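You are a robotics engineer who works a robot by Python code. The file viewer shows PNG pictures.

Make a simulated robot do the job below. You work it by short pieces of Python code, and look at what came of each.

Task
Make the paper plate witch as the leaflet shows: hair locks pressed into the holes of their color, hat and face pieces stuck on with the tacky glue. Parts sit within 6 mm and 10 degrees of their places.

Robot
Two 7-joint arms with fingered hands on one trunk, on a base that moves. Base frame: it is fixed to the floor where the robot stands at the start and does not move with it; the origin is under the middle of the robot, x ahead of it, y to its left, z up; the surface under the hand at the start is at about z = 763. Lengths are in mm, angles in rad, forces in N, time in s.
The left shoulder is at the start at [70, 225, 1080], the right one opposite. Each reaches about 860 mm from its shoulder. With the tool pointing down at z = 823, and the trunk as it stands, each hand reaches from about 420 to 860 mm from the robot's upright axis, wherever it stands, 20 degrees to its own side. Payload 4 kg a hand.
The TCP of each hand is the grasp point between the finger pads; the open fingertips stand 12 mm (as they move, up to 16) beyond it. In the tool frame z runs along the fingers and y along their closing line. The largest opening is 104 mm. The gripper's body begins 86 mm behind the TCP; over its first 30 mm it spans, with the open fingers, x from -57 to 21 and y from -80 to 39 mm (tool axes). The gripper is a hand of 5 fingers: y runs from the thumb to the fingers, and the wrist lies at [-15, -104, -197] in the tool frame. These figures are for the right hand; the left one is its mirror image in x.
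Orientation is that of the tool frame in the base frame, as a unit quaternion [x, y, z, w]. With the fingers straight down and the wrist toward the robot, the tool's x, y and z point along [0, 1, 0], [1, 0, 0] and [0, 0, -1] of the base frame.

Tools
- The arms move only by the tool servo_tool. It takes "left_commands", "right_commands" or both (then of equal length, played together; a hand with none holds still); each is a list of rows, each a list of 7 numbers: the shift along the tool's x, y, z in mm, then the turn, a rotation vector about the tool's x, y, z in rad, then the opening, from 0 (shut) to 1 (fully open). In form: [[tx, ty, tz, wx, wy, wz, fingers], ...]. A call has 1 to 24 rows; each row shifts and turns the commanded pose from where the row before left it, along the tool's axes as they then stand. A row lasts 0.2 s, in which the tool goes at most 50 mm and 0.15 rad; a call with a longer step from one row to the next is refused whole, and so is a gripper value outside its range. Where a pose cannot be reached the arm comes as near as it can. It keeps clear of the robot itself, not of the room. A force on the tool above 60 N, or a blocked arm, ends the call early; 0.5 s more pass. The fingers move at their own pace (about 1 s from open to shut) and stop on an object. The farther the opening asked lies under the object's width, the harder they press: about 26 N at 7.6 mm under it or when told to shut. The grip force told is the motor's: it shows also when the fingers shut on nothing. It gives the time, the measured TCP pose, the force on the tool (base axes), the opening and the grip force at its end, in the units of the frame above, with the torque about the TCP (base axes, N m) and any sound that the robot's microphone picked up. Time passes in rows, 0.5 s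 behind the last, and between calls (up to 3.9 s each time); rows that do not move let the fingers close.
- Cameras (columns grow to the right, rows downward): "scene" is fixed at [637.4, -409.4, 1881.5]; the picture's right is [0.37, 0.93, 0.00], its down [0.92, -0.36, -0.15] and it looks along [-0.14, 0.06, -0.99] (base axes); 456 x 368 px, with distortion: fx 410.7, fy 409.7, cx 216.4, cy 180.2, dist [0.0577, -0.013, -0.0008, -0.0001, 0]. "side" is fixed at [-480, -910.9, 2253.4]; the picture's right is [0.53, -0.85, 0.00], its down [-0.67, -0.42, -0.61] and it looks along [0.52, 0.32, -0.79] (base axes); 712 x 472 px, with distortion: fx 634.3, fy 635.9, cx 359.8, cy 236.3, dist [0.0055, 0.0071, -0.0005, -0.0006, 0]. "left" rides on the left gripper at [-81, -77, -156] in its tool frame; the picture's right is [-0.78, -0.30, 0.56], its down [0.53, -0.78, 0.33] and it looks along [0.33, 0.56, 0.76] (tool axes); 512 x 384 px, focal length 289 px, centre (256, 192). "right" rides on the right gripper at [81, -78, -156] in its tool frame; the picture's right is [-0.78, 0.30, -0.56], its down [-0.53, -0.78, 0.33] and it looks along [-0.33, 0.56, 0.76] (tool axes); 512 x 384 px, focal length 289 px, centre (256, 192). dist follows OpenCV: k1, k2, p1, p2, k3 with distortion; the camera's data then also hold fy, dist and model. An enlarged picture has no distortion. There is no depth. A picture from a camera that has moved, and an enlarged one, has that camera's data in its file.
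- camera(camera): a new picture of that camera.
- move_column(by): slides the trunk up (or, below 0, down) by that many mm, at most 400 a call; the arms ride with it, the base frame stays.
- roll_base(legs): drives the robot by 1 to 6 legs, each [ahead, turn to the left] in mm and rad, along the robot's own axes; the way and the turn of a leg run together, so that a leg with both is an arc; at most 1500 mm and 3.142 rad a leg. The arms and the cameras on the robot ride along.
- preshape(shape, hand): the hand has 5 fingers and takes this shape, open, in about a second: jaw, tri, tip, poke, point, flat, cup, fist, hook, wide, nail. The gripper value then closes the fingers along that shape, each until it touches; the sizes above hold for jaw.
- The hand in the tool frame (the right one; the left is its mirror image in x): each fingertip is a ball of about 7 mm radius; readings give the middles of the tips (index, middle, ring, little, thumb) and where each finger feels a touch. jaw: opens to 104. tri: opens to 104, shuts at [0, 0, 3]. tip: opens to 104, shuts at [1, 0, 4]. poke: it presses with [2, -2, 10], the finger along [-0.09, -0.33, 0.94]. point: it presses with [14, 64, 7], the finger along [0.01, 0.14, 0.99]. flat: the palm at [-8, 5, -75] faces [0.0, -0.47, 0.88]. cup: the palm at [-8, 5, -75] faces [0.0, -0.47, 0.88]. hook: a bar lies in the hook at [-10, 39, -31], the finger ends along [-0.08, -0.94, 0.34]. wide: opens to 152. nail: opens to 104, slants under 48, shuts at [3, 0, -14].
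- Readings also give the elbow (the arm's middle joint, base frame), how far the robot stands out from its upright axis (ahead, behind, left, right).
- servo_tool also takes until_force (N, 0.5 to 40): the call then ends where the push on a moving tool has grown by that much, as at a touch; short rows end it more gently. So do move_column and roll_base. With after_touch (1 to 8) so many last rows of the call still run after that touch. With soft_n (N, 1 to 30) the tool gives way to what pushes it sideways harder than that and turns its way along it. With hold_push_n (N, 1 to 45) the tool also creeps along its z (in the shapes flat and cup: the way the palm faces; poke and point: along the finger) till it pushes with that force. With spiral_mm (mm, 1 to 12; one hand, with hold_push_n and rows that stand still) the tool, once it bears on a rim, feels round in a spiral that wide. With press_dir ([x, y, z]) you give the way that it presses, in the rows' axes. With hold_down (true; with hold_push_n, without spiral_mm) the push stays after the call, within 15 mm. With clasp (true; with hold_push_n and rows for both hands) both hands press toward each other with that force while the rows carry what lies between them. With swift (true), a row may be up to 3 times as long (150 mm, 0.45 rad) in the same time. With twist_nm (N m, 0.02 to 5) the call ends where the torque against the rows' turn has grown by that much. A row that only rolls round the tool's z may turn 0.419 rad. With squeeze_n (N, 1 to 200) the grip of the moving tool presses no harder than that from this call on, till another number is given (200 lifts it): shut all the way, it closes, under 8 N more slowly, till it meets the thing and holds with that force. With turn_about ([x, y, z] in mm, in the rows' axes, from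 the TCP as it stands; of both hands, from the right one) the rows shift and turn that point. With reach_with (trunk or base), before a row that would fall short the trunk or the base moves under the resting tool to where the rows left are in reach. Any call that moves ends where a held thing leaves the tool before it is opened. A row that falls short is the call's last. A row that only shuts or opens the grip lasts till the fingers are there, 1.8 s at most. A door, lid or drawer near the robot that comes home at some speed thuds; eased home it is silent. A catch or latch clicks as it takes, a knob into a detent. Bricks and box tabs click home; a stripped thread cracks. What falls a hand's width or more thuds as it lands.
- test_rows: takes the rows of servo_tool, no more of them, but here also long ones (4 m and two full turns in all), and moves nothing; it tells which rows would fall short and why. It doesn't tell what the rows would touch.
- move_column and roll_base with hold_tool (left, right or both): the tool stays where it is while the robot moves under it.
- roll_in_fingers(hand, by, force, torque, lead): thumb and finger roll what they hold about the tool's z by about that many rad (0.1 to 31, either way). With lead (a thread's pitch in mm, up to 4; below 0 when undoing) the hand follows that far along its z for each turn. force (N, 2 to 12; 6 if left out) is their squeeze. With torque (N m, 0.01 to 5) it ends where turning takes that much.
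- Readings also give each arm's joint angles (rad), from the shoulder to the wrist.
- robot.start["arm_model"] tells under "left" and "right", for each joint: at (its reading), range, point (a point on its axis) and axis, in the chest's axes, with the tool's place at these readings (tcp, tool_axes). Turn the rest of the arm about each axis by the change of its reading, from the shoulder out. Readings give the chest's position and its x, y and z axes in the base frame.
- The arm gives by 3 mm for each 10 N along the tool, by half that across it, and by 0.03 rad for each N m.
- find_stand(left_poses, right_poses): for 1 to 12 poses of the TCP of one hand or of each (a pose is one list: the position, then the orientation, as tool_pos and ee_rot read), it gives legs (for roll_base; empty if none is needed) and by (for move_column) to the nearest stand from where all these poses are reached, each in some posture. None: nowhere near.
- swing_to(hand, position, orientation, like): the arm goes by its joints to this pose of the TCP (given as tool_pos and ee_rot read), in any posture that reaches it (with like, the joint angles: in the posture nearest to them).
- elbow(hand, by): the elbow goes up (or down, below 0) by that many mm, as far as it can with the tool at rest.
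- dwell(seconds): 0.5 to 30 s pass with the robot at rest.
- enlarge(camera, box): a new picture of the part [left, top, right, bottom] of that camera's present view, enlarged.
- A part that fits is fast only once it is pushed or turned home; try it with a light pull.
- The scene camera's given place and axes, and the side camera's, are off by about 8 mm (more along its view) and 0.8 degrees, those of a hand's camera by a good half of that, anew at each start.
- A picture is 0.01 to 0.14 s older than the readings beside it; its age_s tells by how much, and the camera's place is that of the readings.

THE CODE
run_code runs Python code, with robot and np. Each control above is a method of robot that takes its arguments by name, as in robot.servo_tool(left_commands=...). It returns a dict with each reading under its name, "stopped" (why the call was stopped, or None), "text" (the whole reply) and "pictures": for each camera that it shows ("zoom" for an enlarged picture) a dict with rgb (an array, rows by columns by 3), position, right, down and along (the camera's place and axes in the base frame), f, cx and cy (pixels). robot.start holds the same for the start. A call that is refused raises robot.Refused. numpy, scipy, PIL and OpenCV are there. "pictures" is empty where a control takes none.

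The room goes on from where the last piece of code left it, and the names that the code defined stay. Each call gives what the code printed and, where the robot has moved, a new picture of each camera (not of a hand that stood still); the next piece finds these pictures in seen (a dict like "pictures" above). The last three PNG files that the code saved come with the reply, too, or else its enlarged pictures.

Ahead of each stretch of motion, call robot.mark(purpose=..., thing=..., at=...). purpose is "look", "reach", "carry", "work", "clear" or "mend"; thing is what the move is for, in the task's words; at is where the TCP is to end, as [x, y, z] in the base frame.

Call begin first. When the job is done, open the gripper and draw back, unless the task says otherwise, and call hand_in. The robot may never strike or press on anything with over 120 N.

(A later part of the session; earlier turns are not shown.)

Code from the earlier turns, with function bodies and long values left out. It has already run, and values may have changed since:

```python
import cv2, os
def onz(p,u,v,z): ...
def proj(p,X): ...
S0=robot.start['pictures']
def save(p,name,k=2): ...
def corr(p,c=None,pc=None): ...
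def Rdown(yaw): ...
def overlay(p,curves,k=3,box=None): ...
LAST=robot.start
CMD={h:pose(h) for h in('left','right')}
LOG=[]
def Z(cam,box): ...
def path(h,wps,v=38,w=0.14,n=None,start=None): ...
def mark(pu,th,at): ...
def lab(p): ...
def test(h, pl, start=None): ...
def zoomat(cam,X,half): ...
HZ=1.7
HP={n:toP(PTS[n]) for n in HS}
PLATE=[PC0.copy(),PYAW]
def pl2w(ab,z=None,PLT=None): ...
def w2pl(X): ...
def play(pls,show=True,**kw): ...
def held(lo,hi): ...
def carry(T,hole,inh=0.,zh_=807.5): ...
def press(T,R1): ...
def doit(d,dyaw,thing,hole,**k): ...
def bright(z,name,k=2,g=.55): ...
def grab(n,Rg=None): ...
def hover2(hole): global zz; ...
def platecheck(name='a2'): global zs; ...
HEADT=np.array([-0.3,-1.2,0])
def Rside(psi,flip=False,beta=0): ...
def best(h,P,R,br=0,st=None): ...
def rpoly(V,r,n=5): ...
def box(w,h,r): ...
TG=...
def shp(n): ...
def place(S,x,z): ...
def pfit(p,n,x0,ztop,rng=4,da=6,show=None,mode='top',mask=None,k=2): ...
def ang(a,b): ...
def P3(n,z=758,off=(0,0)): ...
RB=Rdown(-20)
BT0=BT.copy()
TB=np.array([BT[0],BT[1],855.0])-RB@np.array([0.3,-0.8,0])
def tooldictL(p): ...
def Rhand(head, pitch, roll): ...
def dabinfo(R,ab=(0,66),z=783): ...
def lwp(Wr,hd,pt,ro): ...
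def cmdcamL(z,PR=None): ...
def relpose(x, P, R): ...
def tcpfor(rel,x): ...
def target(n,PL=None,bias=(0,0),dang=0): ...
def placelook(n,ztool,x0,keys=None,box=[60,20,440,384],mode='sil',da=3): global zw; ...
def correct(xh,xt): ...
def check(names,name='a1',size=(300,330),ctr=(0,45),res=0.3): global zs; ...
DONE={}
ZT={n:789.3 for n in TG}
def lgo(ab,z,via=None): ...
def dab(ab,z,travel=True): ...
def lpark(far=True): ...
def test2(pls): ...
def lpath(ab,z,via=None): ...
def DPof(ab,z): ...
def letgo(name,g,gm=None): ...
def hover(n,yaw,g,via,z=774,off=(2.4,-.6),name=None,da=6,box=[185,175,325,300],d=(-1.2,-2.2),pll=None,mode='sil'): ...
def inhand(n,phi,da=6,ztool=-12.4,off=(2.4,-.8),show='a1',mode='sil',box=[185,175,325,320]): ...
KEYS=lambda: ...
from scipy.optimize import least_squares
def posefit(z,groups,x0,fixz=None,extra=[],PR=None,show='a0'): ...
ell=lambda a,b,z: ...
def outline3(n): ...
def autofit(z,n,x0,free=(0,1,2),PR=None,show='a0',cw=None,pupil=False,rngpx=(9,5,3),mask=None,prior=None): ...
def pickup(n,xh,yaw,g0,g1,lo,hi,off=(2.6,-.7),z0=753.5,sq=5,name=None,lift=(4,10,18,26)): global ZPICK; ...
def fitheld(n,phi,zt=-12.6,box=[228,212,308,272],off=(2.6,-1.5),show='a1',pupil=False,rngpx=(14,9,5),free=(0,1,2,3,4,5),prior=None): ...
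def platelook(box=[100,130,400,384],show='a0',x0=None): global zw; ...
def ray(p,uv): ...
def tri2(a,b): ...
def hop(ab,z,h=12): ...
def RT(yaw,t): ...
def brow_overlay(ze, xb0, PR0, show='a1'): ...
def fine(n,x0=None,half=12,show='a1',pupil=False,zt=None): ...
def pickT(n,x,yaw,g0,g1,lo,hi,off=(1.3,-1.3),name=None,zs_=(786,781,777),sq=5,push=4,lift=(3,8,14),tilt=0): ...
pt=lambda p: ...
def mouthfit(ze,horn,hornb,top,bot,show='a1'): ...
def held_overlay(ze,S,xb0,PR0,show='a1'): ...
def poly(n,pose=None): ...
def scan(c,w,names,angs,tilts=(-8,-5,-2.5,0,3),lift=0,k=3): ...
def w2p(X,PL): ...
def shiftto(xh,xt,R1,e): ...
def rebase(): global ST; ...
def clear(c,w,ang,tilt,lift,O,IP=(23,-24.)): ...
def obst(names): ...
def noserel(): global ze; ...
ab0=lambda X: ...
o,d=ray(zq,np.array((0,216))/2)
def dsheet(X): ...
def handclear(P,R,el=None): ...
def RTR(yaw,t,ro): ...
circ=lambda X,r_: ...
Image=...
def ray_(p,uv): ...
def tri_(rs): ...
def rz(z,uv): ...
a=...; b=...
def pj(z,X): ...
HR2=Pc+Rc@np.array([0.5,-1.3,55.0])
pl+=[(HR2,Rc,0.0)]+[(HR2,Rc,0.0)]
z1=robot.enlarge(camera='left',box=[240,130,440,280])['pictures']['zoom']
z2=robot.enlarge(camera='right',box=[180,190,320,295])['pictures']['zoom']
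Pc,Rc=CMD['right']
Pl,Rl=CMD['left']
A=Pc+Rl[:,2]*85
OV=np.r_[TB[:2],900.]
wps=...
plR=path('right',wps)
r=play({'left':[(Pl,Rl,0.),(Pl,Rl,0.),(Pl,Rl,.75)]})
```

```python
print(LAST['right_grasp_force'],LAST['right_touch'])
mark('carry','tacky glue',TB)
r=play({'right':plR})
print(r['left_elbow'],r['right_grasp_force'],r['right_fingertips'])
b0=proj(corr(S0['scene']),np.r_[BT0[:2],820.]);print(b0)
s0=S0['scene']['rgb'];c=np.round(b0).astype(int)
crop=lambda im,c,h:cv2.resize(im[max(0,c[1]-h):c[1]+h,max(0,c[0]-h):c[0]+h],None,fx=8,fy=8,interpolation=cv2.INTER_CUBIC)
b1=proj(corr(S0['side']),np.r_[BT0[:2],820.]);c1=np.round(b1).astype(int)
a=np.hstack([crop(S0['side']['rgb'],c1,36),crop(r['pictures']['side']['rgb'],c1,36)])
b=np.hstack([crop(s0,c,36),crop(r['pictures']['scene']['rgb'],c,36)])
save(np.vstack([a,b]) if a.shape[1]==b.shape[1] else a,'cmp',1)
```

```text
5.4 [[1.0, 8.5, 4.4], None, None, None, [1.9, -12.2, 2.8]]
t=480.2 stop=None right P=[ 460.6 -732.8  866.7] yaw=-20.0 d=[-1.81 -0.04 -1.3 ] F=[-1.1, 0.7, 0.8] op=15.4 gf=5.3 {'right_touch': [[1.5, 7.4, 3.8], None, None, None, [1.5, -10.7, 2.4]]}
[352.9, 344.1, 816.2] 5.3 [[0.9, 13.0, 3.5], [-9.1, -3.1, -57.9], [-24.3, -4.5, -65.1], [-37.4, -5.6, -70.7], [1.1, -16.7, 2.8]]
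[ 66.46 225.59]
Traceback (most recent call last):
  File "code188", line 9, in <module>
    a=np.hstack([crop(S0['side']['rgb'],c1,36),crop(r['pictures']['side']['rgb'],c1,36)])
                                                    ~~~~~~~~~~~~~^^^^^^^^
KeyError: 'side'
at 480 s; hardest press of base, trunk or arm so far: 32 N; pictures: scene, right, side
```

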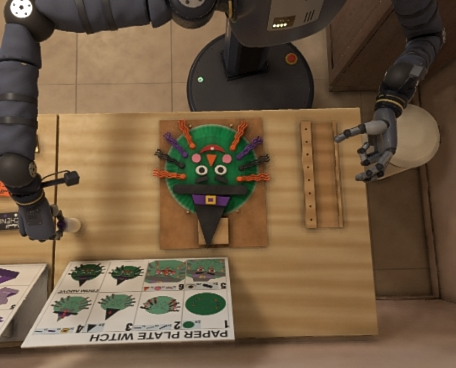

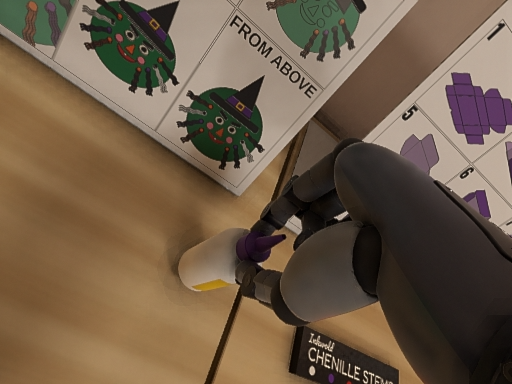

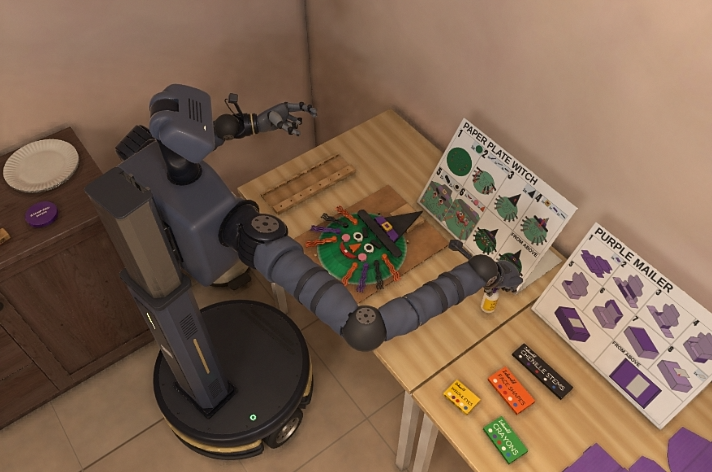

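```python
sd=robot.camera(camera='side')['pictures']['side'];sc=robot.camera(camera='scene')['pictures']['scene']
a=np.hstack([crop(S0['side']['rgb'],c1,32),crop(sd['rgb'],c1,32)])
b=np.hstack([crop(s0,c,32),crop(sc['rgb'],c,32)])
save(np.vstack([a,b]),'cmp',1)
z2=robot.enlarge(camera='right',box=[160,195,320,315])['pictures']['zoom'];save(z2,'z2',2)
```

```text
at 480 s; hardest press of base, trunk or arm so far: 32 N; pictures: cmp.png, z2.png
```

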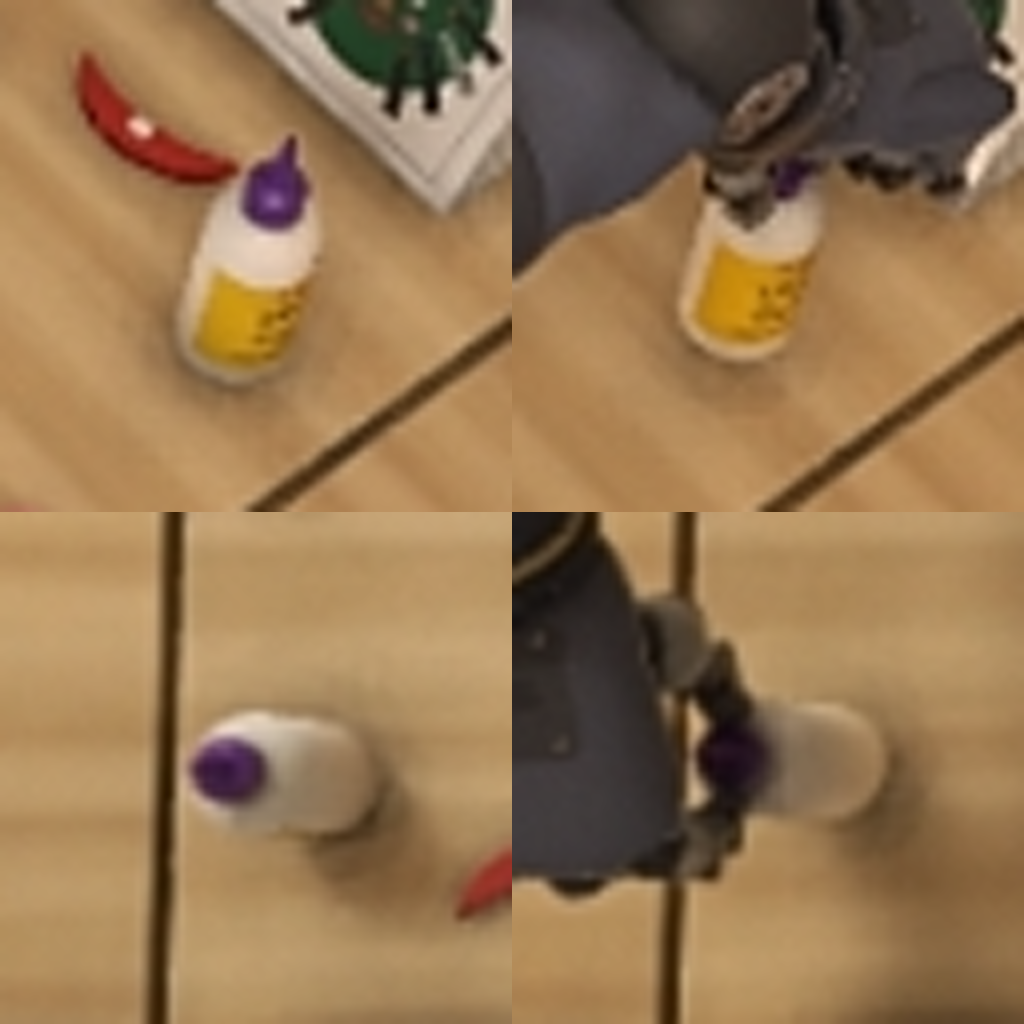

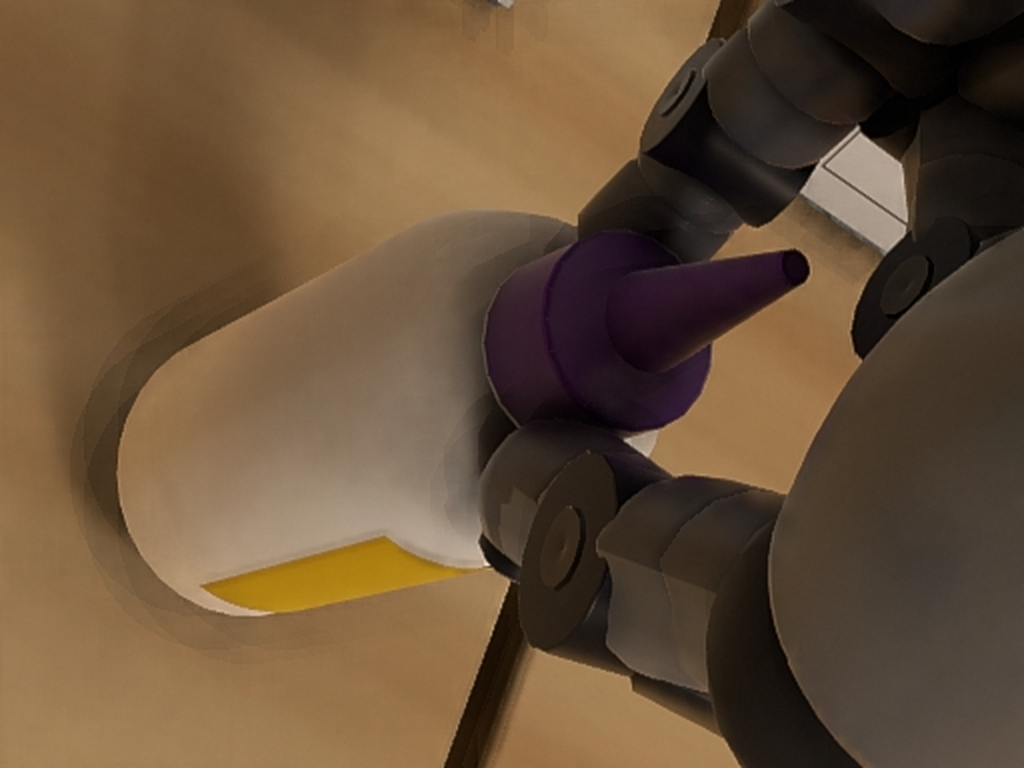

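```python
Pc,Rc=CMD['right']
pl=[(Pc+np.array([1.5,-0.6,0])*min(1,(i+1)/2)+np.array([0,0,-dz]),Rc,0.) for i,dz in enumerate([4,7.5,10,12,14,16,18,20])]
mark('carry','tacky glue',TB)
r=play({'right':pl},until_force=2.0)
print(r['stopped'],r['right_touch'],r['right_ft_force'])
z2=robot.enlarge(camera='right',box=[160,195,320,315])['pictures']['zoom'];save(z2,'z2',2)
```

```text
t=482.3 stop=stopped in row 8 (ri right P=[ 463.5 -733.8  851.5] yaw=-20.0 d=[-0.41 -0.44  0.  ] F=[0.0, -0.1, 0.7] op=15.4 gf=5.3 {'right_touch': [[0.9, 8.5, 5.5], None, None, None, [2.5, -11.3, 3.1]]}
stopped in row 8 (right hand): the force on the tool changed by as much as was asked; the commanded pose now lies on the row's line, as far along as the tool got [[0.9, 8.5, 5.5], None, None, None, [2.5, -11.3, 3.1]] [0.0, -0.1, 0.7]
at 482 s; hardest press of base, trunk or arm so far: 32 N; pictures: scene, right, side, z2.png
```

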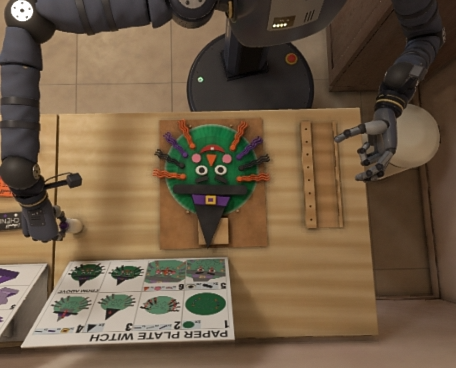

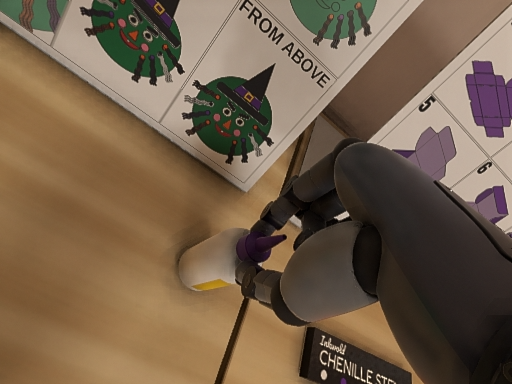

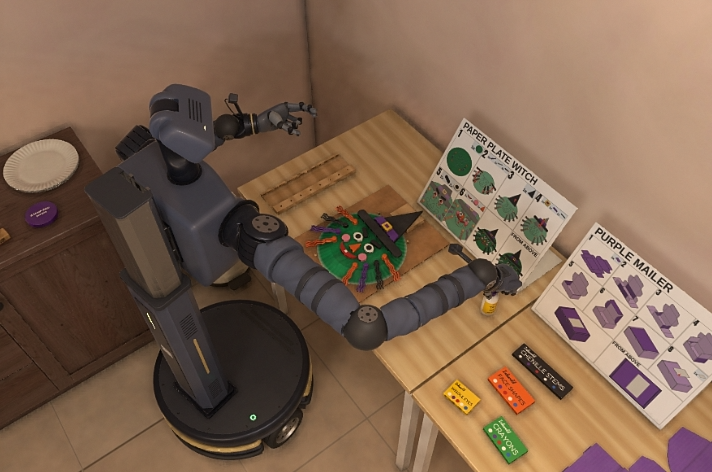

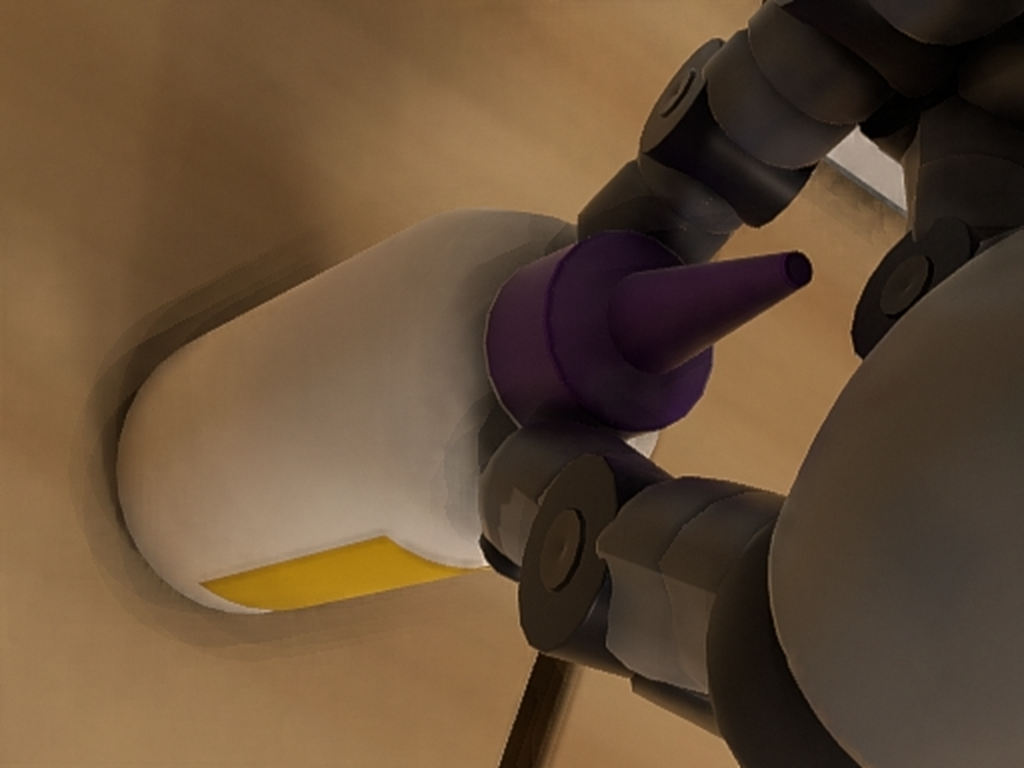

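```python
print(list(TG.keys()));print(DONE)
for n in ['nose','cheekL','cheekR','browR']:
    try: fine(n,show={'nose':'a1','cheekL':'a2'}.get(n,None))
    except Exception as e: print(n,repr(e))
fine('eyeR',pupil=True,show=None);fine('eyeL',pupil=True,show=None)
z=zoomat('scene',np.r_[PLATE[0][:2]+np.array([30,-14]),786.],72);save(z,'a3',2)
```

```text
['hat', 'brim', 'band', 'buckle', 'browL', 'browR', 'eyeL', 'eyeR', 'cheekL', 'cheekR', 'nose', 'mouth']
{'hat': array([ 0.6 , 46.37, -0.21]), 'brim': array([ 2.21, 58.1 ,  1.36]), 'band': array([-0.98, 87.75, -1.31]), 'buckle': array([-1.06, 87.25,  0.66]), 'eyeL': array([-24.63,   2.91,  -4.95]), 'eyeR': array([26.92,  6.07, -4.03]), 'browL': array([-27.07,  28.63, -21.24]), 'browR': array([25.96, 31.57, 17.12]), 'mouth': array([  0.4, -58. ,   4.5]), 'cheekR': array([ 42.94, -26.59,   0.  ]), 'nose': array([ -0.3, -26. ,   0. ])}
nose off [ 0.74 -1.46] 1.6 angle 1.1
cheekL off [ 0.54 -1.23] 1.3 angle 0.0
cheekR off [ 1.79 -0.51] 1.9 angle 0.0
browR off [ 1.53 -0.8 ] 1.7 angle -0.2
eyeR off [ 0.36 -0.7 ] 0.8 angle -19.8
eyeL off [ 1.51 -1.29] 2.0 angle -2.0
at 482 s; hardest press of base, trunk or arm so far: 32 N; pictures: a1.png, a2.png, a3.png
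```

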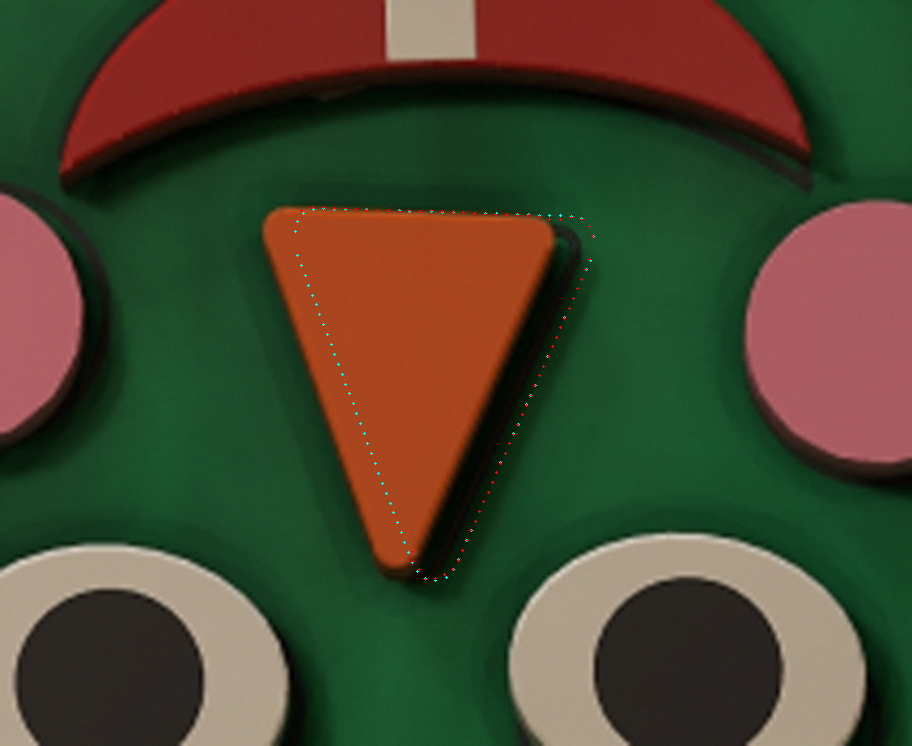

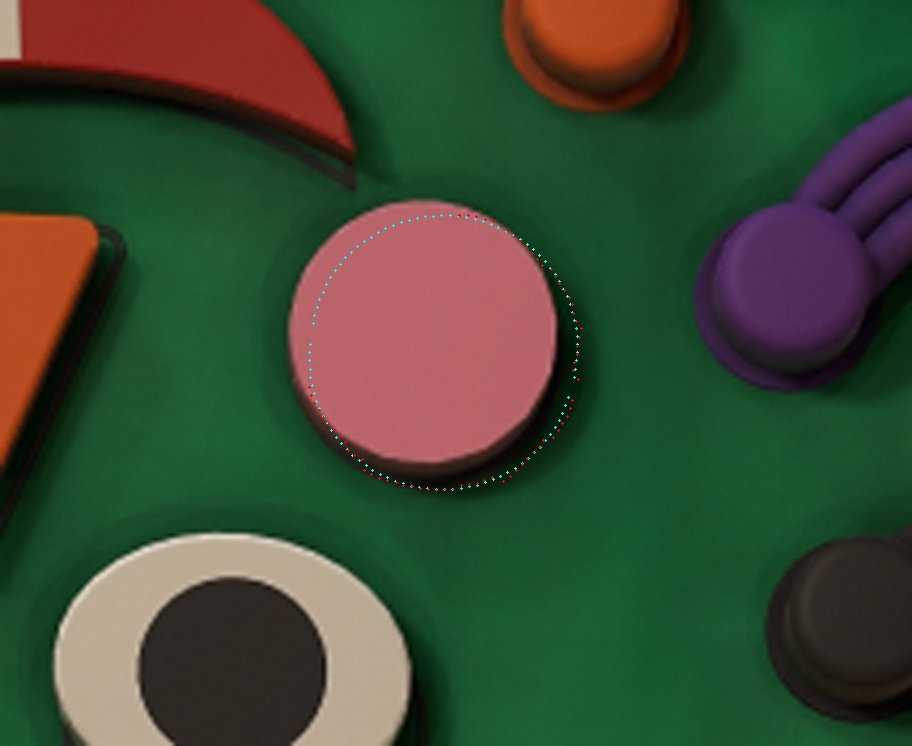

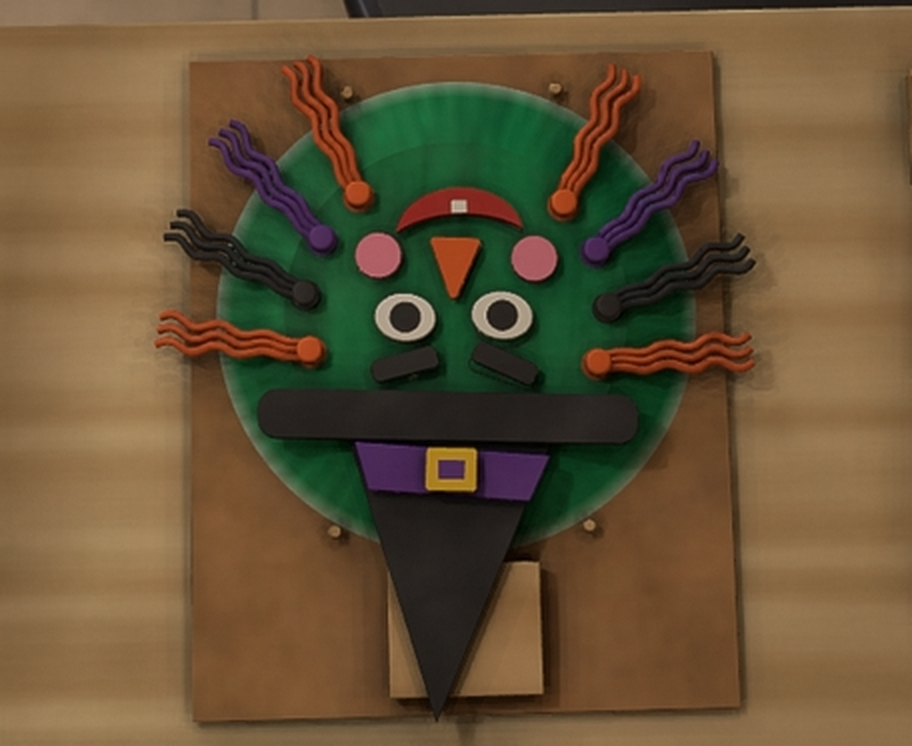

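```python
print(HP,HZ,HEADT if 'HEADT' in globals() else None)
zf=zoomat('scene',np.r_[pl2w(np.array([0,-8.]))[:2],786.],31)
q=corr(zf)
curves=[]
def Wn(n,x,zt):
    S=outline3(n);c,s=np.cos(np.radians(x[2])),np.sin(np.radians(x[2]));M=np.array([[s,c,0],[-c,s,0],[0,0,1]])
    return S@M.T+[x[0],x[1],zt]
for n in TG:
    if n in('hat','brim','band','buckle'): continue
    curves.append((Wn(n,target(n),783.4),(0,255,255)))
I=overlay(zf,curves,3);Image.fromarray(I).save('a1.png');save(zf,'a2',3);print(zf['rgb'].shape)
```

```text
{'L0': array([-76.46,  26.41]), 'L1': array([-80.63,  -4.23]), 'L2': array([-73.25, -34.25]), 'L3': array([-55.09, -59.18]), 'R0': array([76.46, 26.41]), 'R1': array([80.63, -4.23]), 'R2': array([ 73.25, -34.25]), 'R3': array([ 55.09, -59.18])} 1.7 [-0.3 -1.2  0. ]
(373, 456, 3)
at 482 s; hardest press of base, trunk or arm so far: 32 N; pictures: a1.png, a2.png
```

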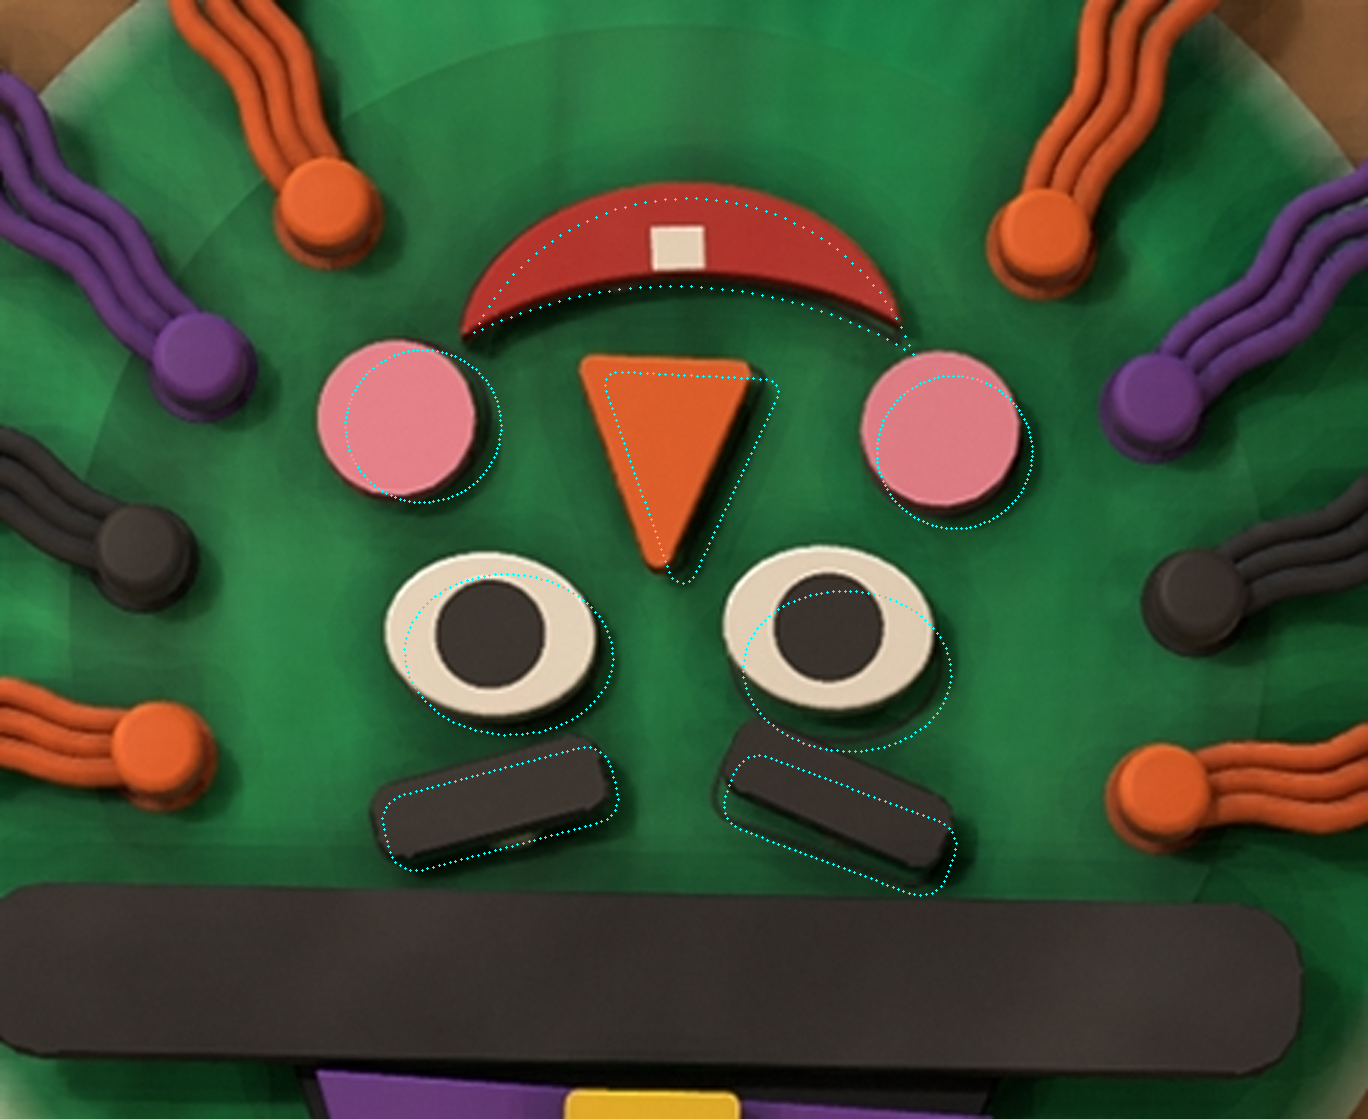

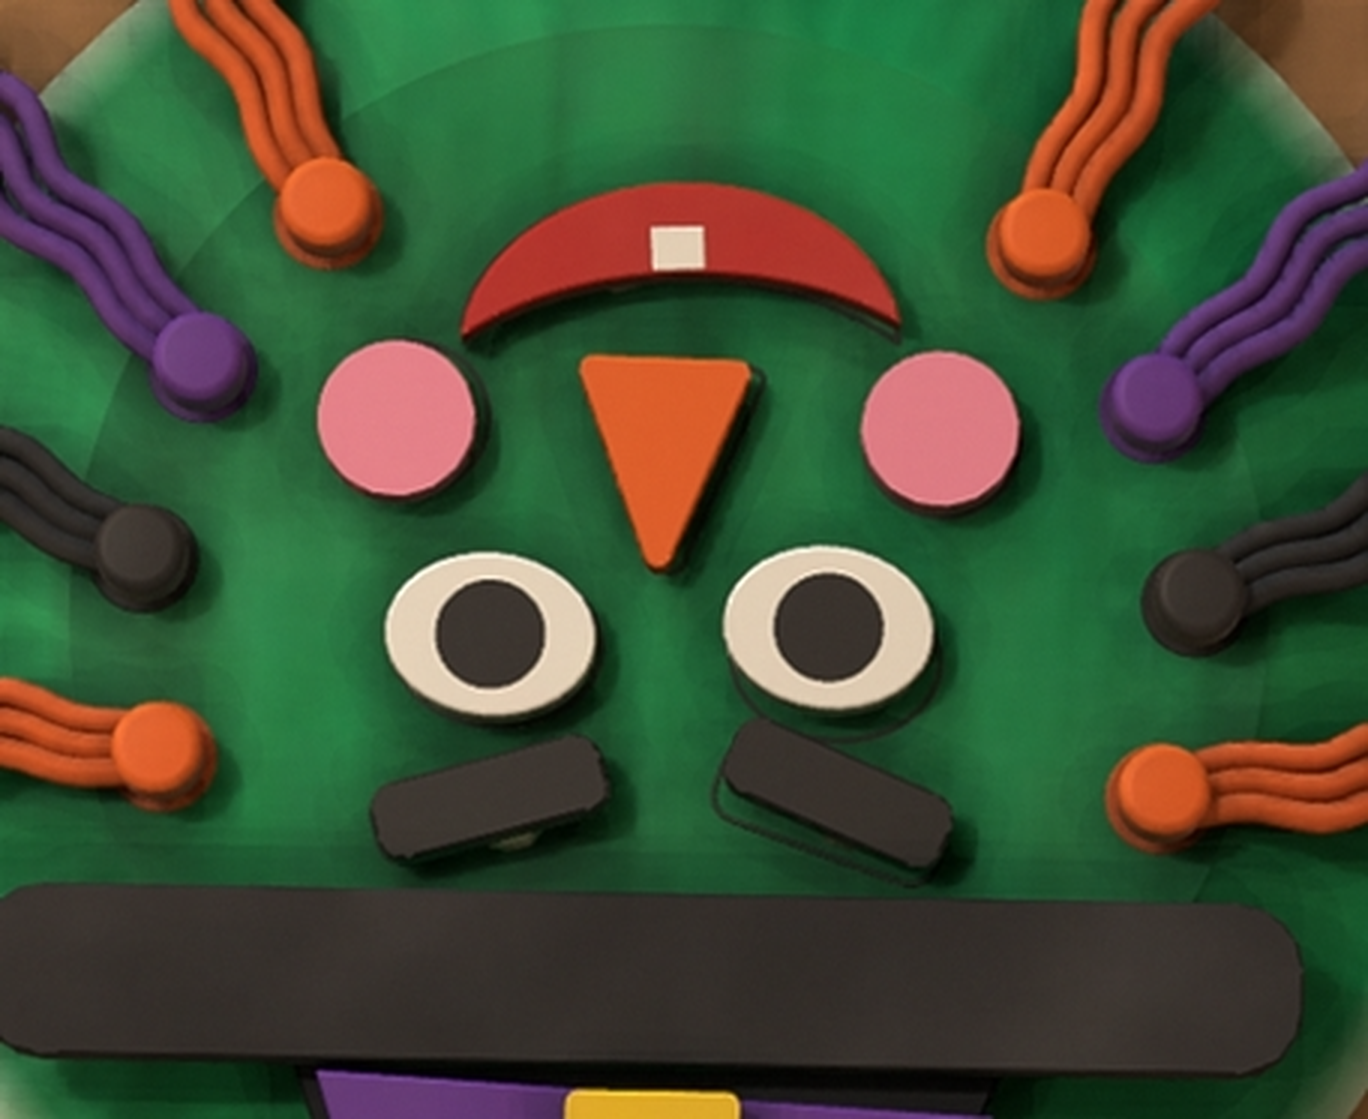

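```python
hd_={'R3':(326,205),'R2':(200,359),'R1':(141,549),'R0':(158,748),'L3':(1044,233),'L2':(1157,398),'L1':(1199,593),'L0':(1164,790)}
q=corr(zf)
def at_(uv,z): return onz(q,(uv[0]-1)/3,(uv[1]-1)/3,z)
Xs={k_:at_(v_,793.) for k_,v_ in hd_.items()}
o=least_squares(lambda x:np.concatenate([pl2w(HP[k_],None,[np.r_[x[:2],783.4],x[2]])[:2]-Xs[k_][:2] for k_ in Xs]),[*PLATE[0][:2],PLATE[1]])
print(o.x,o.fun.round(1))
PLATE_OLD=PLATE;PLATE=[np.r_[o.x[:2],783.4],o.x[2]]
ini={'nose':(663,430),'cheekR':(397,418),'cheekL':(941,429),'eyeR':(490,634),'eyeL':(829,628),'browR':(490,796),'browL':(838,793)}
cur=[]
import io,contextlib
for n in TG:
    t=target(n);x0=t.copy()
    if n in ini and n!='nose': x0[:2]=at_(ini[n],ZT[n])[:2]
    if n=='nose': x0[:2]+=at_((665,400),789.3)[:2]-at_((678,400),789.3)[:2]
    if n.startswith('eye'): x0[2]-=4
    half={'hat':34,'brim':32,'band':18,'mouth':14}.get(n,12)
    try:
        if n=='hat':
            z=zoomat('scene',np.r_[pl2w(np.array([0,130.]))[:2],789.],34)
            with contextlib.redirect_stdout(io.StringIO()): xx=autofit(z,n,[*x0,ZT[n],0,0],cw=z,show='a3',rngpx=(6,4,3,2))
            print(n,'off',w2pl(xx[:2])-TG[n][0],xx[2]-t[2])
        else: xx=fine(n,x0=x0,half=half,show=None,pupil=n.startswith('eye'))
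        cur.append((Wn(n,xx,ZT[n]),(255,255,0)))
    except Exception as e: print(n,repr(e))
    if n not in('hat','brim','band','buckle'): cur.append((Wn(n,t,783.4),(0,255,255)))
Image.fromarray(overlay(zf,cur,3)).save('a1.png')
```

```text
Traceback (most recent call last):
  File "code194", line 4, in <module>
    Xs={k_:at_(v_,793.) for k_,v_ in hd_.items()}
           ~~~^^^^^^^^^
  File "code194", line 3, in at_
    def at_(uv,z): return onz(q,(uv[0]-1)/3,(uv[1]-1)/3,z)
                          ~~~^^^^^^^^^^^^^^^^^^^^^^^^^^^^^
  File "code2", line 12, in onz
    d=ray(p,u,v);o=np.array(p['position'])
TypeError: ray() takes 2 positional arguments but 3 were given
at 482 s; hardest press of base, trunk or arm so far: 32 N; pictures: none, as the robot has not moved
```

```python
def at_(uv,z):
    o_,d_=ray_(q,((uv[0]-1)/3,(uv[1]-1)/3));return o_+d_*(z-o_[2])/d_[2]
Xs={k_:at_(v_,793.) for k_,v_ in hd_.items()}
o=least_squares(lambda x:np.concatenate([pl2w(HP[k_],None,[np.r_[x[:2],783.4],x[2]])[:2]-Xs[k_][:2] for k_ in Xs]),[*PLATE[0][:2],PLATE[1]])
print(o.x,o.fun.round(1))
PLATE_OLD=PLATE;PLATE=[np.r_[o.x[:2],783.4],o.x[2]]
ini={'nose':(663,430),'cheekR':(397,418),'cheekL':(941,429),'eyeR':(490,634),'eyeL':(829,628),'browR':(490,796),'browL':(838,793)}
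cur=[]
import io,contextlib
for n in TG:
    t=target(n);x0=t.copy()
    if n in ini and n!='nose': x0[:2]=at_(ini[n],ZT[n])[:2]
    if n=='nose': x0[:2]+=at_((665,400),789.3)[:2]-at_((678,400),789.3)[:2]
    if n.startswith('eye'): x0[2]-=4
    half={'hat':34,'brim':32,'band':18,'mouth':14}.get(n,12)
    try:
        if n=='hat':
            z=zoomat('scene',np.r_[pl2w(np.array([0,130.]))[:2],789.],34)
            with contextlib.redirect_stdout(io.StringIO()): xx=autofit(z,n,[*x0,ZT[n],0,0],cw=z,show='a3',rngpx=(6,4,3,2))
            print(n,'off',w2pl(xx[:2])-TG[n][0],xx[2]-t[2])
        else: xx=fine(n,x0=x0,half=half,show=None,pupil=n.startswith('eye'))
        cur.append((Wn(n,xx,ZT[n]),(255,255,0)))
    except Exception as e: print(n,repr(e))
    if n not in('hat','brim','band','buckle'): cur.append((Wn(n,t,783.4),(0,255,255)))
Image.fromarray(overlay(zf,cur,3)).save('a1.png')
```

```text
[ 458.81 -329.88  -24.58] [-0.1  0.1 -0.1  0.   0.   0.   0.1  0.   0.1 -0.1 -0.1 -0.1 -0.1 -0.1  0.1  0.1]
hat off [ 0.89 -0.04] -0.39477211874232054
brim off [ 2.47 -1.03] 2.7 angle 1.5
band off [-0.62 -0.2 ] 0.7 angle -1.8
buckle off [-0.97 -0.82] 1.3 angle 1.1
browL off [-0.76 -2.65] 2.8 angle -3.4
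browR off [0.05 0.1 ] 0.1 angle -1.0
eyeL off [ 1.53 -4.37] 4.6 angle -5.2
eyeR off [ 1.14 -1.15] 1.6 angle -2.9
cheekL off [ 0.5  -1.03] 1.1 angle 0.0
cheekR off [2.05 0.97] 2.3 angle 0.0
nose off [ 1.93 -0.29] 1.9 angle 0.1
mouth off [ 0.29 -0.58] 0.6 angle 2.0
at 482 s; hardest press of base, trunk or arm so far: 32 N; pictures: a3.png, a1.png
```

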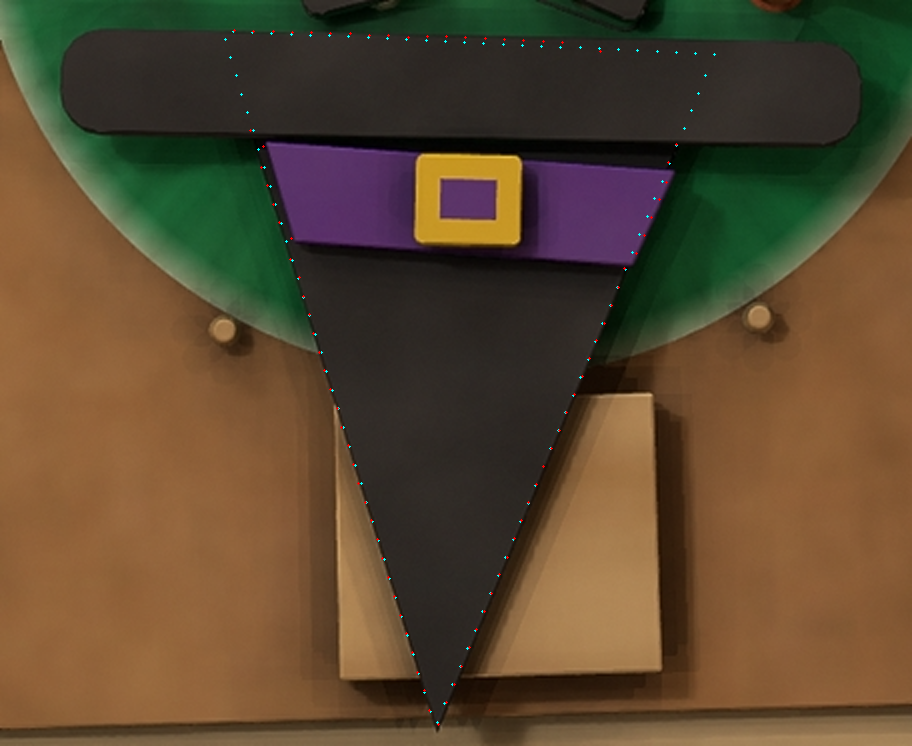

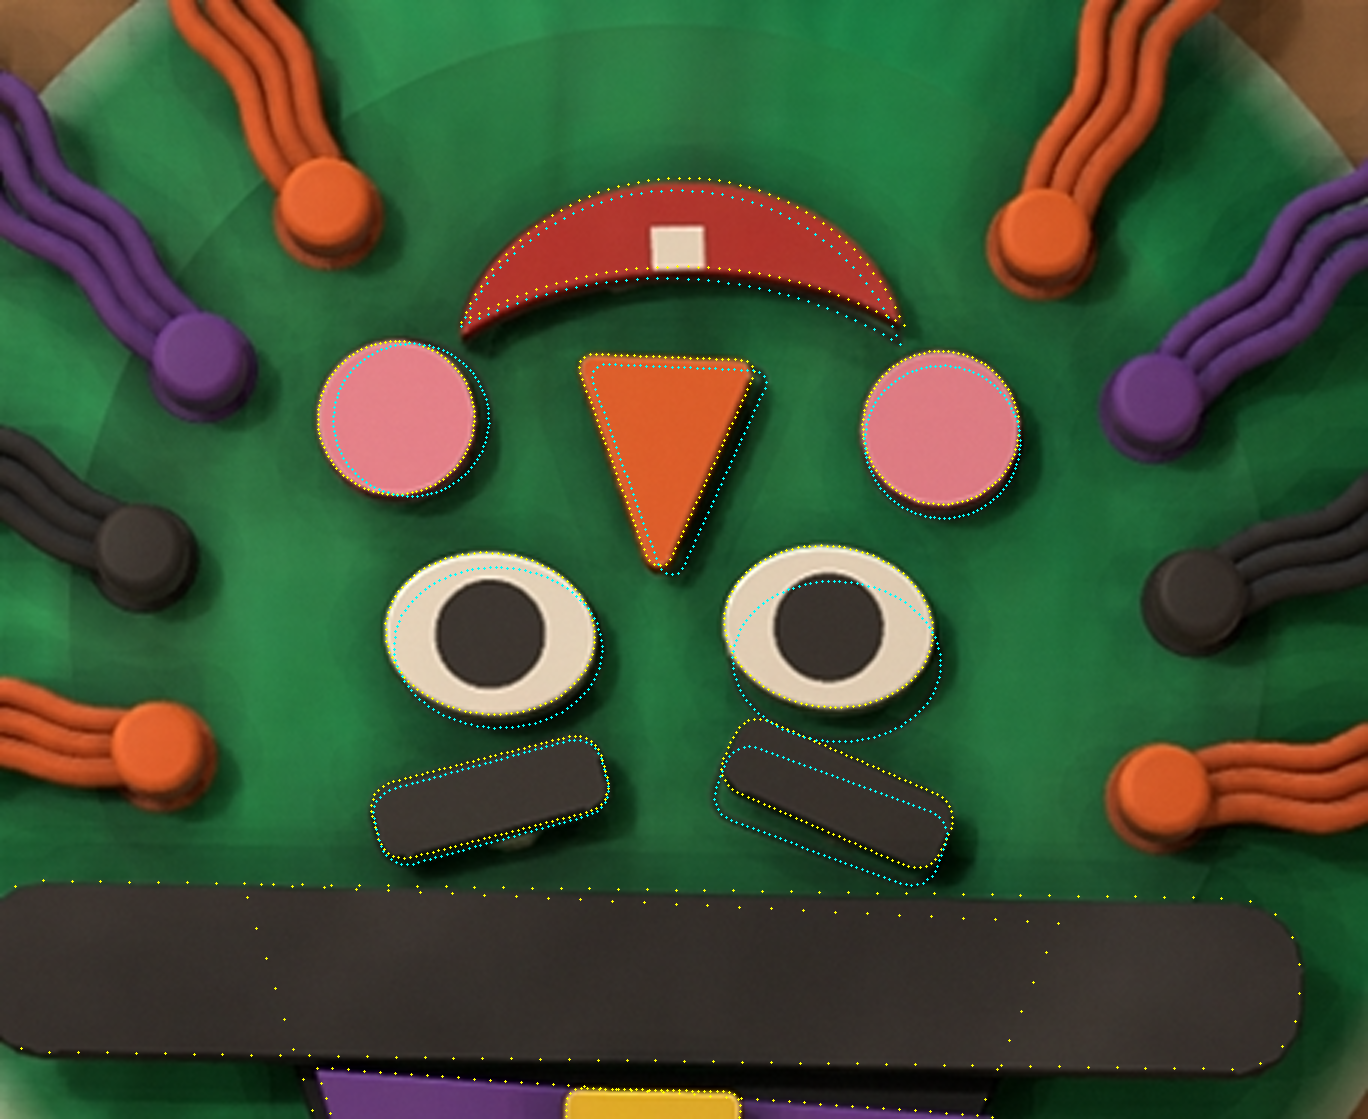

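```python
for i,l in enumerate(LOG):
    if l['time']>190:
        P_=l['right_tool_pos'];Pl_=l['left_tool_pos']
        ab_=w2pl(P_)
        if P_[2]<812 and np.linalg.norm(ab_)<140: print(i,l['time'],'R',ab_.round(0),P_[2],l['right_shape'],l['right_opening'],l['right_ft_force'],l.get('right_mean force'),(l['stopped'] or '')[:20])
        if l['stopped'] and 'left' in l['stopped']: print(i,l['time'],'   L dab',w2pl(Pl_).round(0),Pl_[2])
```

```text
90 206.5    L dab [ 4. 90.] 855.5
96 217.1 R [ -1. 103.] 801.8 tip 77.9 [0.9, -0.4, 0.3] None 
97 219.1 R [  3. 108.] 791.7 tip 77.9 [-0.9, 0.4, 1.4] None stopped in row 7 (ri
113 249.8 R [ 4. 59.] 794.4 nail 20.9 [0.1, -0.4, 0.0] None 
114 250.7 R [ 6. 60.] 786.4 nail 20.9 [-0.1, -0.4, 0.0] None 
115 251.8 R [ 6. 61.] 783.6 nail 20.7 [-0.4, 0.4, -0.4] None stopped in row 3 (ri
116 253.7 R [ 6. 61.] 794.6 nail 33.0 [0.5, 0.2, 0.2] None 
122 270.8 R [ 2. 91.] 809.9 nail 92.8 [0.4, -0.4, -0.5] None 
123 271.5 R [ 1. 94.] 804.8 nail 91.8 [0.4, -0.1, -0.7] None 
124 272.8 R [ 2. 94.] 800.5 nail 91.5 [0.5, 0.8, 1.3] None stopped in row 4 (ri
125 279.1 R [ 2. 94.] 810.2 nail 93.9 [-0.3, -0.3, -0.1] None 
137 302.5 R [ 3. 87.] 800.4 nail 17.4 [-0.1, 0.6, 0.2] None 
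138 303.2 R [ 3. 90.] 793.8 nail 17.4 [0.3, -0.3, 0.0] None 
139 304.7 R [ 3. 90.] 791.0 nail 17.7 [-0.8, 0.4, 0.0] None stopped in row 5 (ri
140 306.8 R [ 3. 89.] 799.1 nail 30.5 [0.6, 0.0, 0.2] None 
146 317.5 R [-19.   5.] 786.4 nail 19.9 [-0.8, 0.2, -0.1] None 
147 318.2 R [-19.   6.] 782.5 nail 19.9 [0.0, 0.3, 0.7] None 
148 319.3 R [-19.   5.] 780.8 nail 20.4 [-0.1, 1.5, 0.6] None stopped in row 3 (ri
149 321.2 R [-19.   6.] 789.9 nail 34.4 [0.7, -0.7, -0.7] None 
155 332.7 R [27. 12.] 787.5 nail 19.2 [-0.6, -0.3, 0.3] None 
156 333.5 R [28. 12.] 783.5 nail 19.2 [-1.8, 0.2, 0.3] None 
157 334.6 R [28. 10.] 782.8 nail 18.7 [-1.5, 0.0, 0.8] None stopped in row 3 (ri
158 335.1 R [30. 13.] 780.9 nail 18.5 [0.0, 0.0, -0.2] None 
159 336.6 R [29. 13.] 779.1 nail 18.8 [0.7, -0.5, -0.1] None stopped in row 5 (ri
160 338.6 R [30. 12.] 790.3 nail 27.4 [0.1, 0.7, -0.2] None 
175 366.4 R [-31.  37.] 809.1 tip 22.5 [-0.3, 0.6, -0.2] None 
176 367.1 R [-31.  35.] 802.2 tip 22.5 [-0.3, 0.2, 0.3] None 
177 368.8 R [-31.  34.] 796.8 tip 22.3 [-0.3, -0.2, 1.0] None stopped in row 6 (ri
178 370.7 R [-31.  34.] 807.2 tip 30.6 [0.1, -0.6, -0.2] None 
184 380.9 R [23. 31.] 810.3 tip 24.8 [0.6, -0.2, 0.4] None 
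185 381.7 R [21. 36.] 803.4 tip 24.8 [0.3, 0.1, 0.3] None 
186 383.3 R [22. 35.] 796.4 tip 22.6 [-0.2, -0.3, 0.3] None stopped in row 6 (ri
194 397.5 R [  1. -56.] 787.1 nail 9.4 [-0.8, 0.7, -0.3] None 
195 398.1 R [  3. -55.] 781.8 nail 9.4 [-0.1, -0.4, 0.6] None 
196 399.7 R [  3. -53.] 775.0 nail 9.7 [-0.5, 0.7, 0.3] None stopped in row 5 (ri
197 401.6 R [  3. -54.] 786.3 nail 19.9 [0.2, -0.5, -0.3] None 
209 422.8 R [ 37. -25.] 788.9 nail 18.8 [0.5, -0.3, -0.6] None 
210 423.6 R [ 42. -22.] 784.2 nail 18.8 [0.0, -0.2, 0.2] None 
211 425.0 R [ 43. -23.] 779.5 nail 18.8 [0.2, -0.6, 0.7] None stopped in row 4 (ri
212 425.5 R [ 44. -24.] 779.4 nail 18.8 [-0.1, -0.2, 0.7] None 
213 427.1 R [ 42. -22.] 777.7 nail 18.8 [-0.8, 0.1, 0.9] None stopped in row 5 (ri
221 442.7 R [  4. -27.] 787.4 nail 19.0 [0.4, -0.8, 0.1] None 
222 443.3 R [  2. -28.] 782.9 nail 19.0 [0.7, -0.2, -0.4] None 
223 444.9 R [  2. -28.] 778.1 nail 19.1 [0.0, 0.0, 1.4] None stopped in row 5 (ri
224 446.8 R [  2. -29.] 790.1 nail 28.0 [0.5, 0.5, -0.4] None 
230 459.6 R [-41. -24.] 789.0 nail 17.3 [0.6, -0.5, -1.1] None 
231 460.4 R [-38. -24.] 784.7 nail 17.3 [-0.5, 0.3, 0.2] None 
232 461.7 R [-39. -25.] 781.2 nail 17.5 [0.0, 0.0, 0.4] None stopped in row 4 (ri
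at 482 s; hardest press of base, trunk or arm so far: 32 N; pictures: none, as the robot has not moved
```

```python
z=zoomat('side',np.r_[BT0[:2],805.],16);save(z,'a1',1.2)
z=Z('side',[410,110,590,300]);save(z,'a2',2)
for i,l in enumerate(LOG):
    if l['time']>400 and l['left_tool_pos'][2]<880: print(i,l['time'],w2pl(l['left_tool_pos']).round(0),l['left_tool_pos'][2],(l['stopped'] or '')[:30])
```

```text
198 405.7 [48. -0.] 875.0 
199 406.6 [47.  0.] 874.6 
200 408.3 [47. -0.] 874.6 stopped in row 6 (right hand):
201 409.6 [47. -0.] 874.9 
202 410.6 [47.  0.] 874.7 
203 411.3 [47. -0.] 864.9 
204 413.4 [47.  0.] 865.3 
205 414.3 [4. 0.] 867.7 
206 416.6 [4. 0.] 867.2 
207 417.5 [-38.   1.] 864.5 
208 419.6 [-35.  -0.] 866.8
at 482 s; hardest press of base, trunk or arm so far: 32 N; pictures: a1.png, a2.png
```

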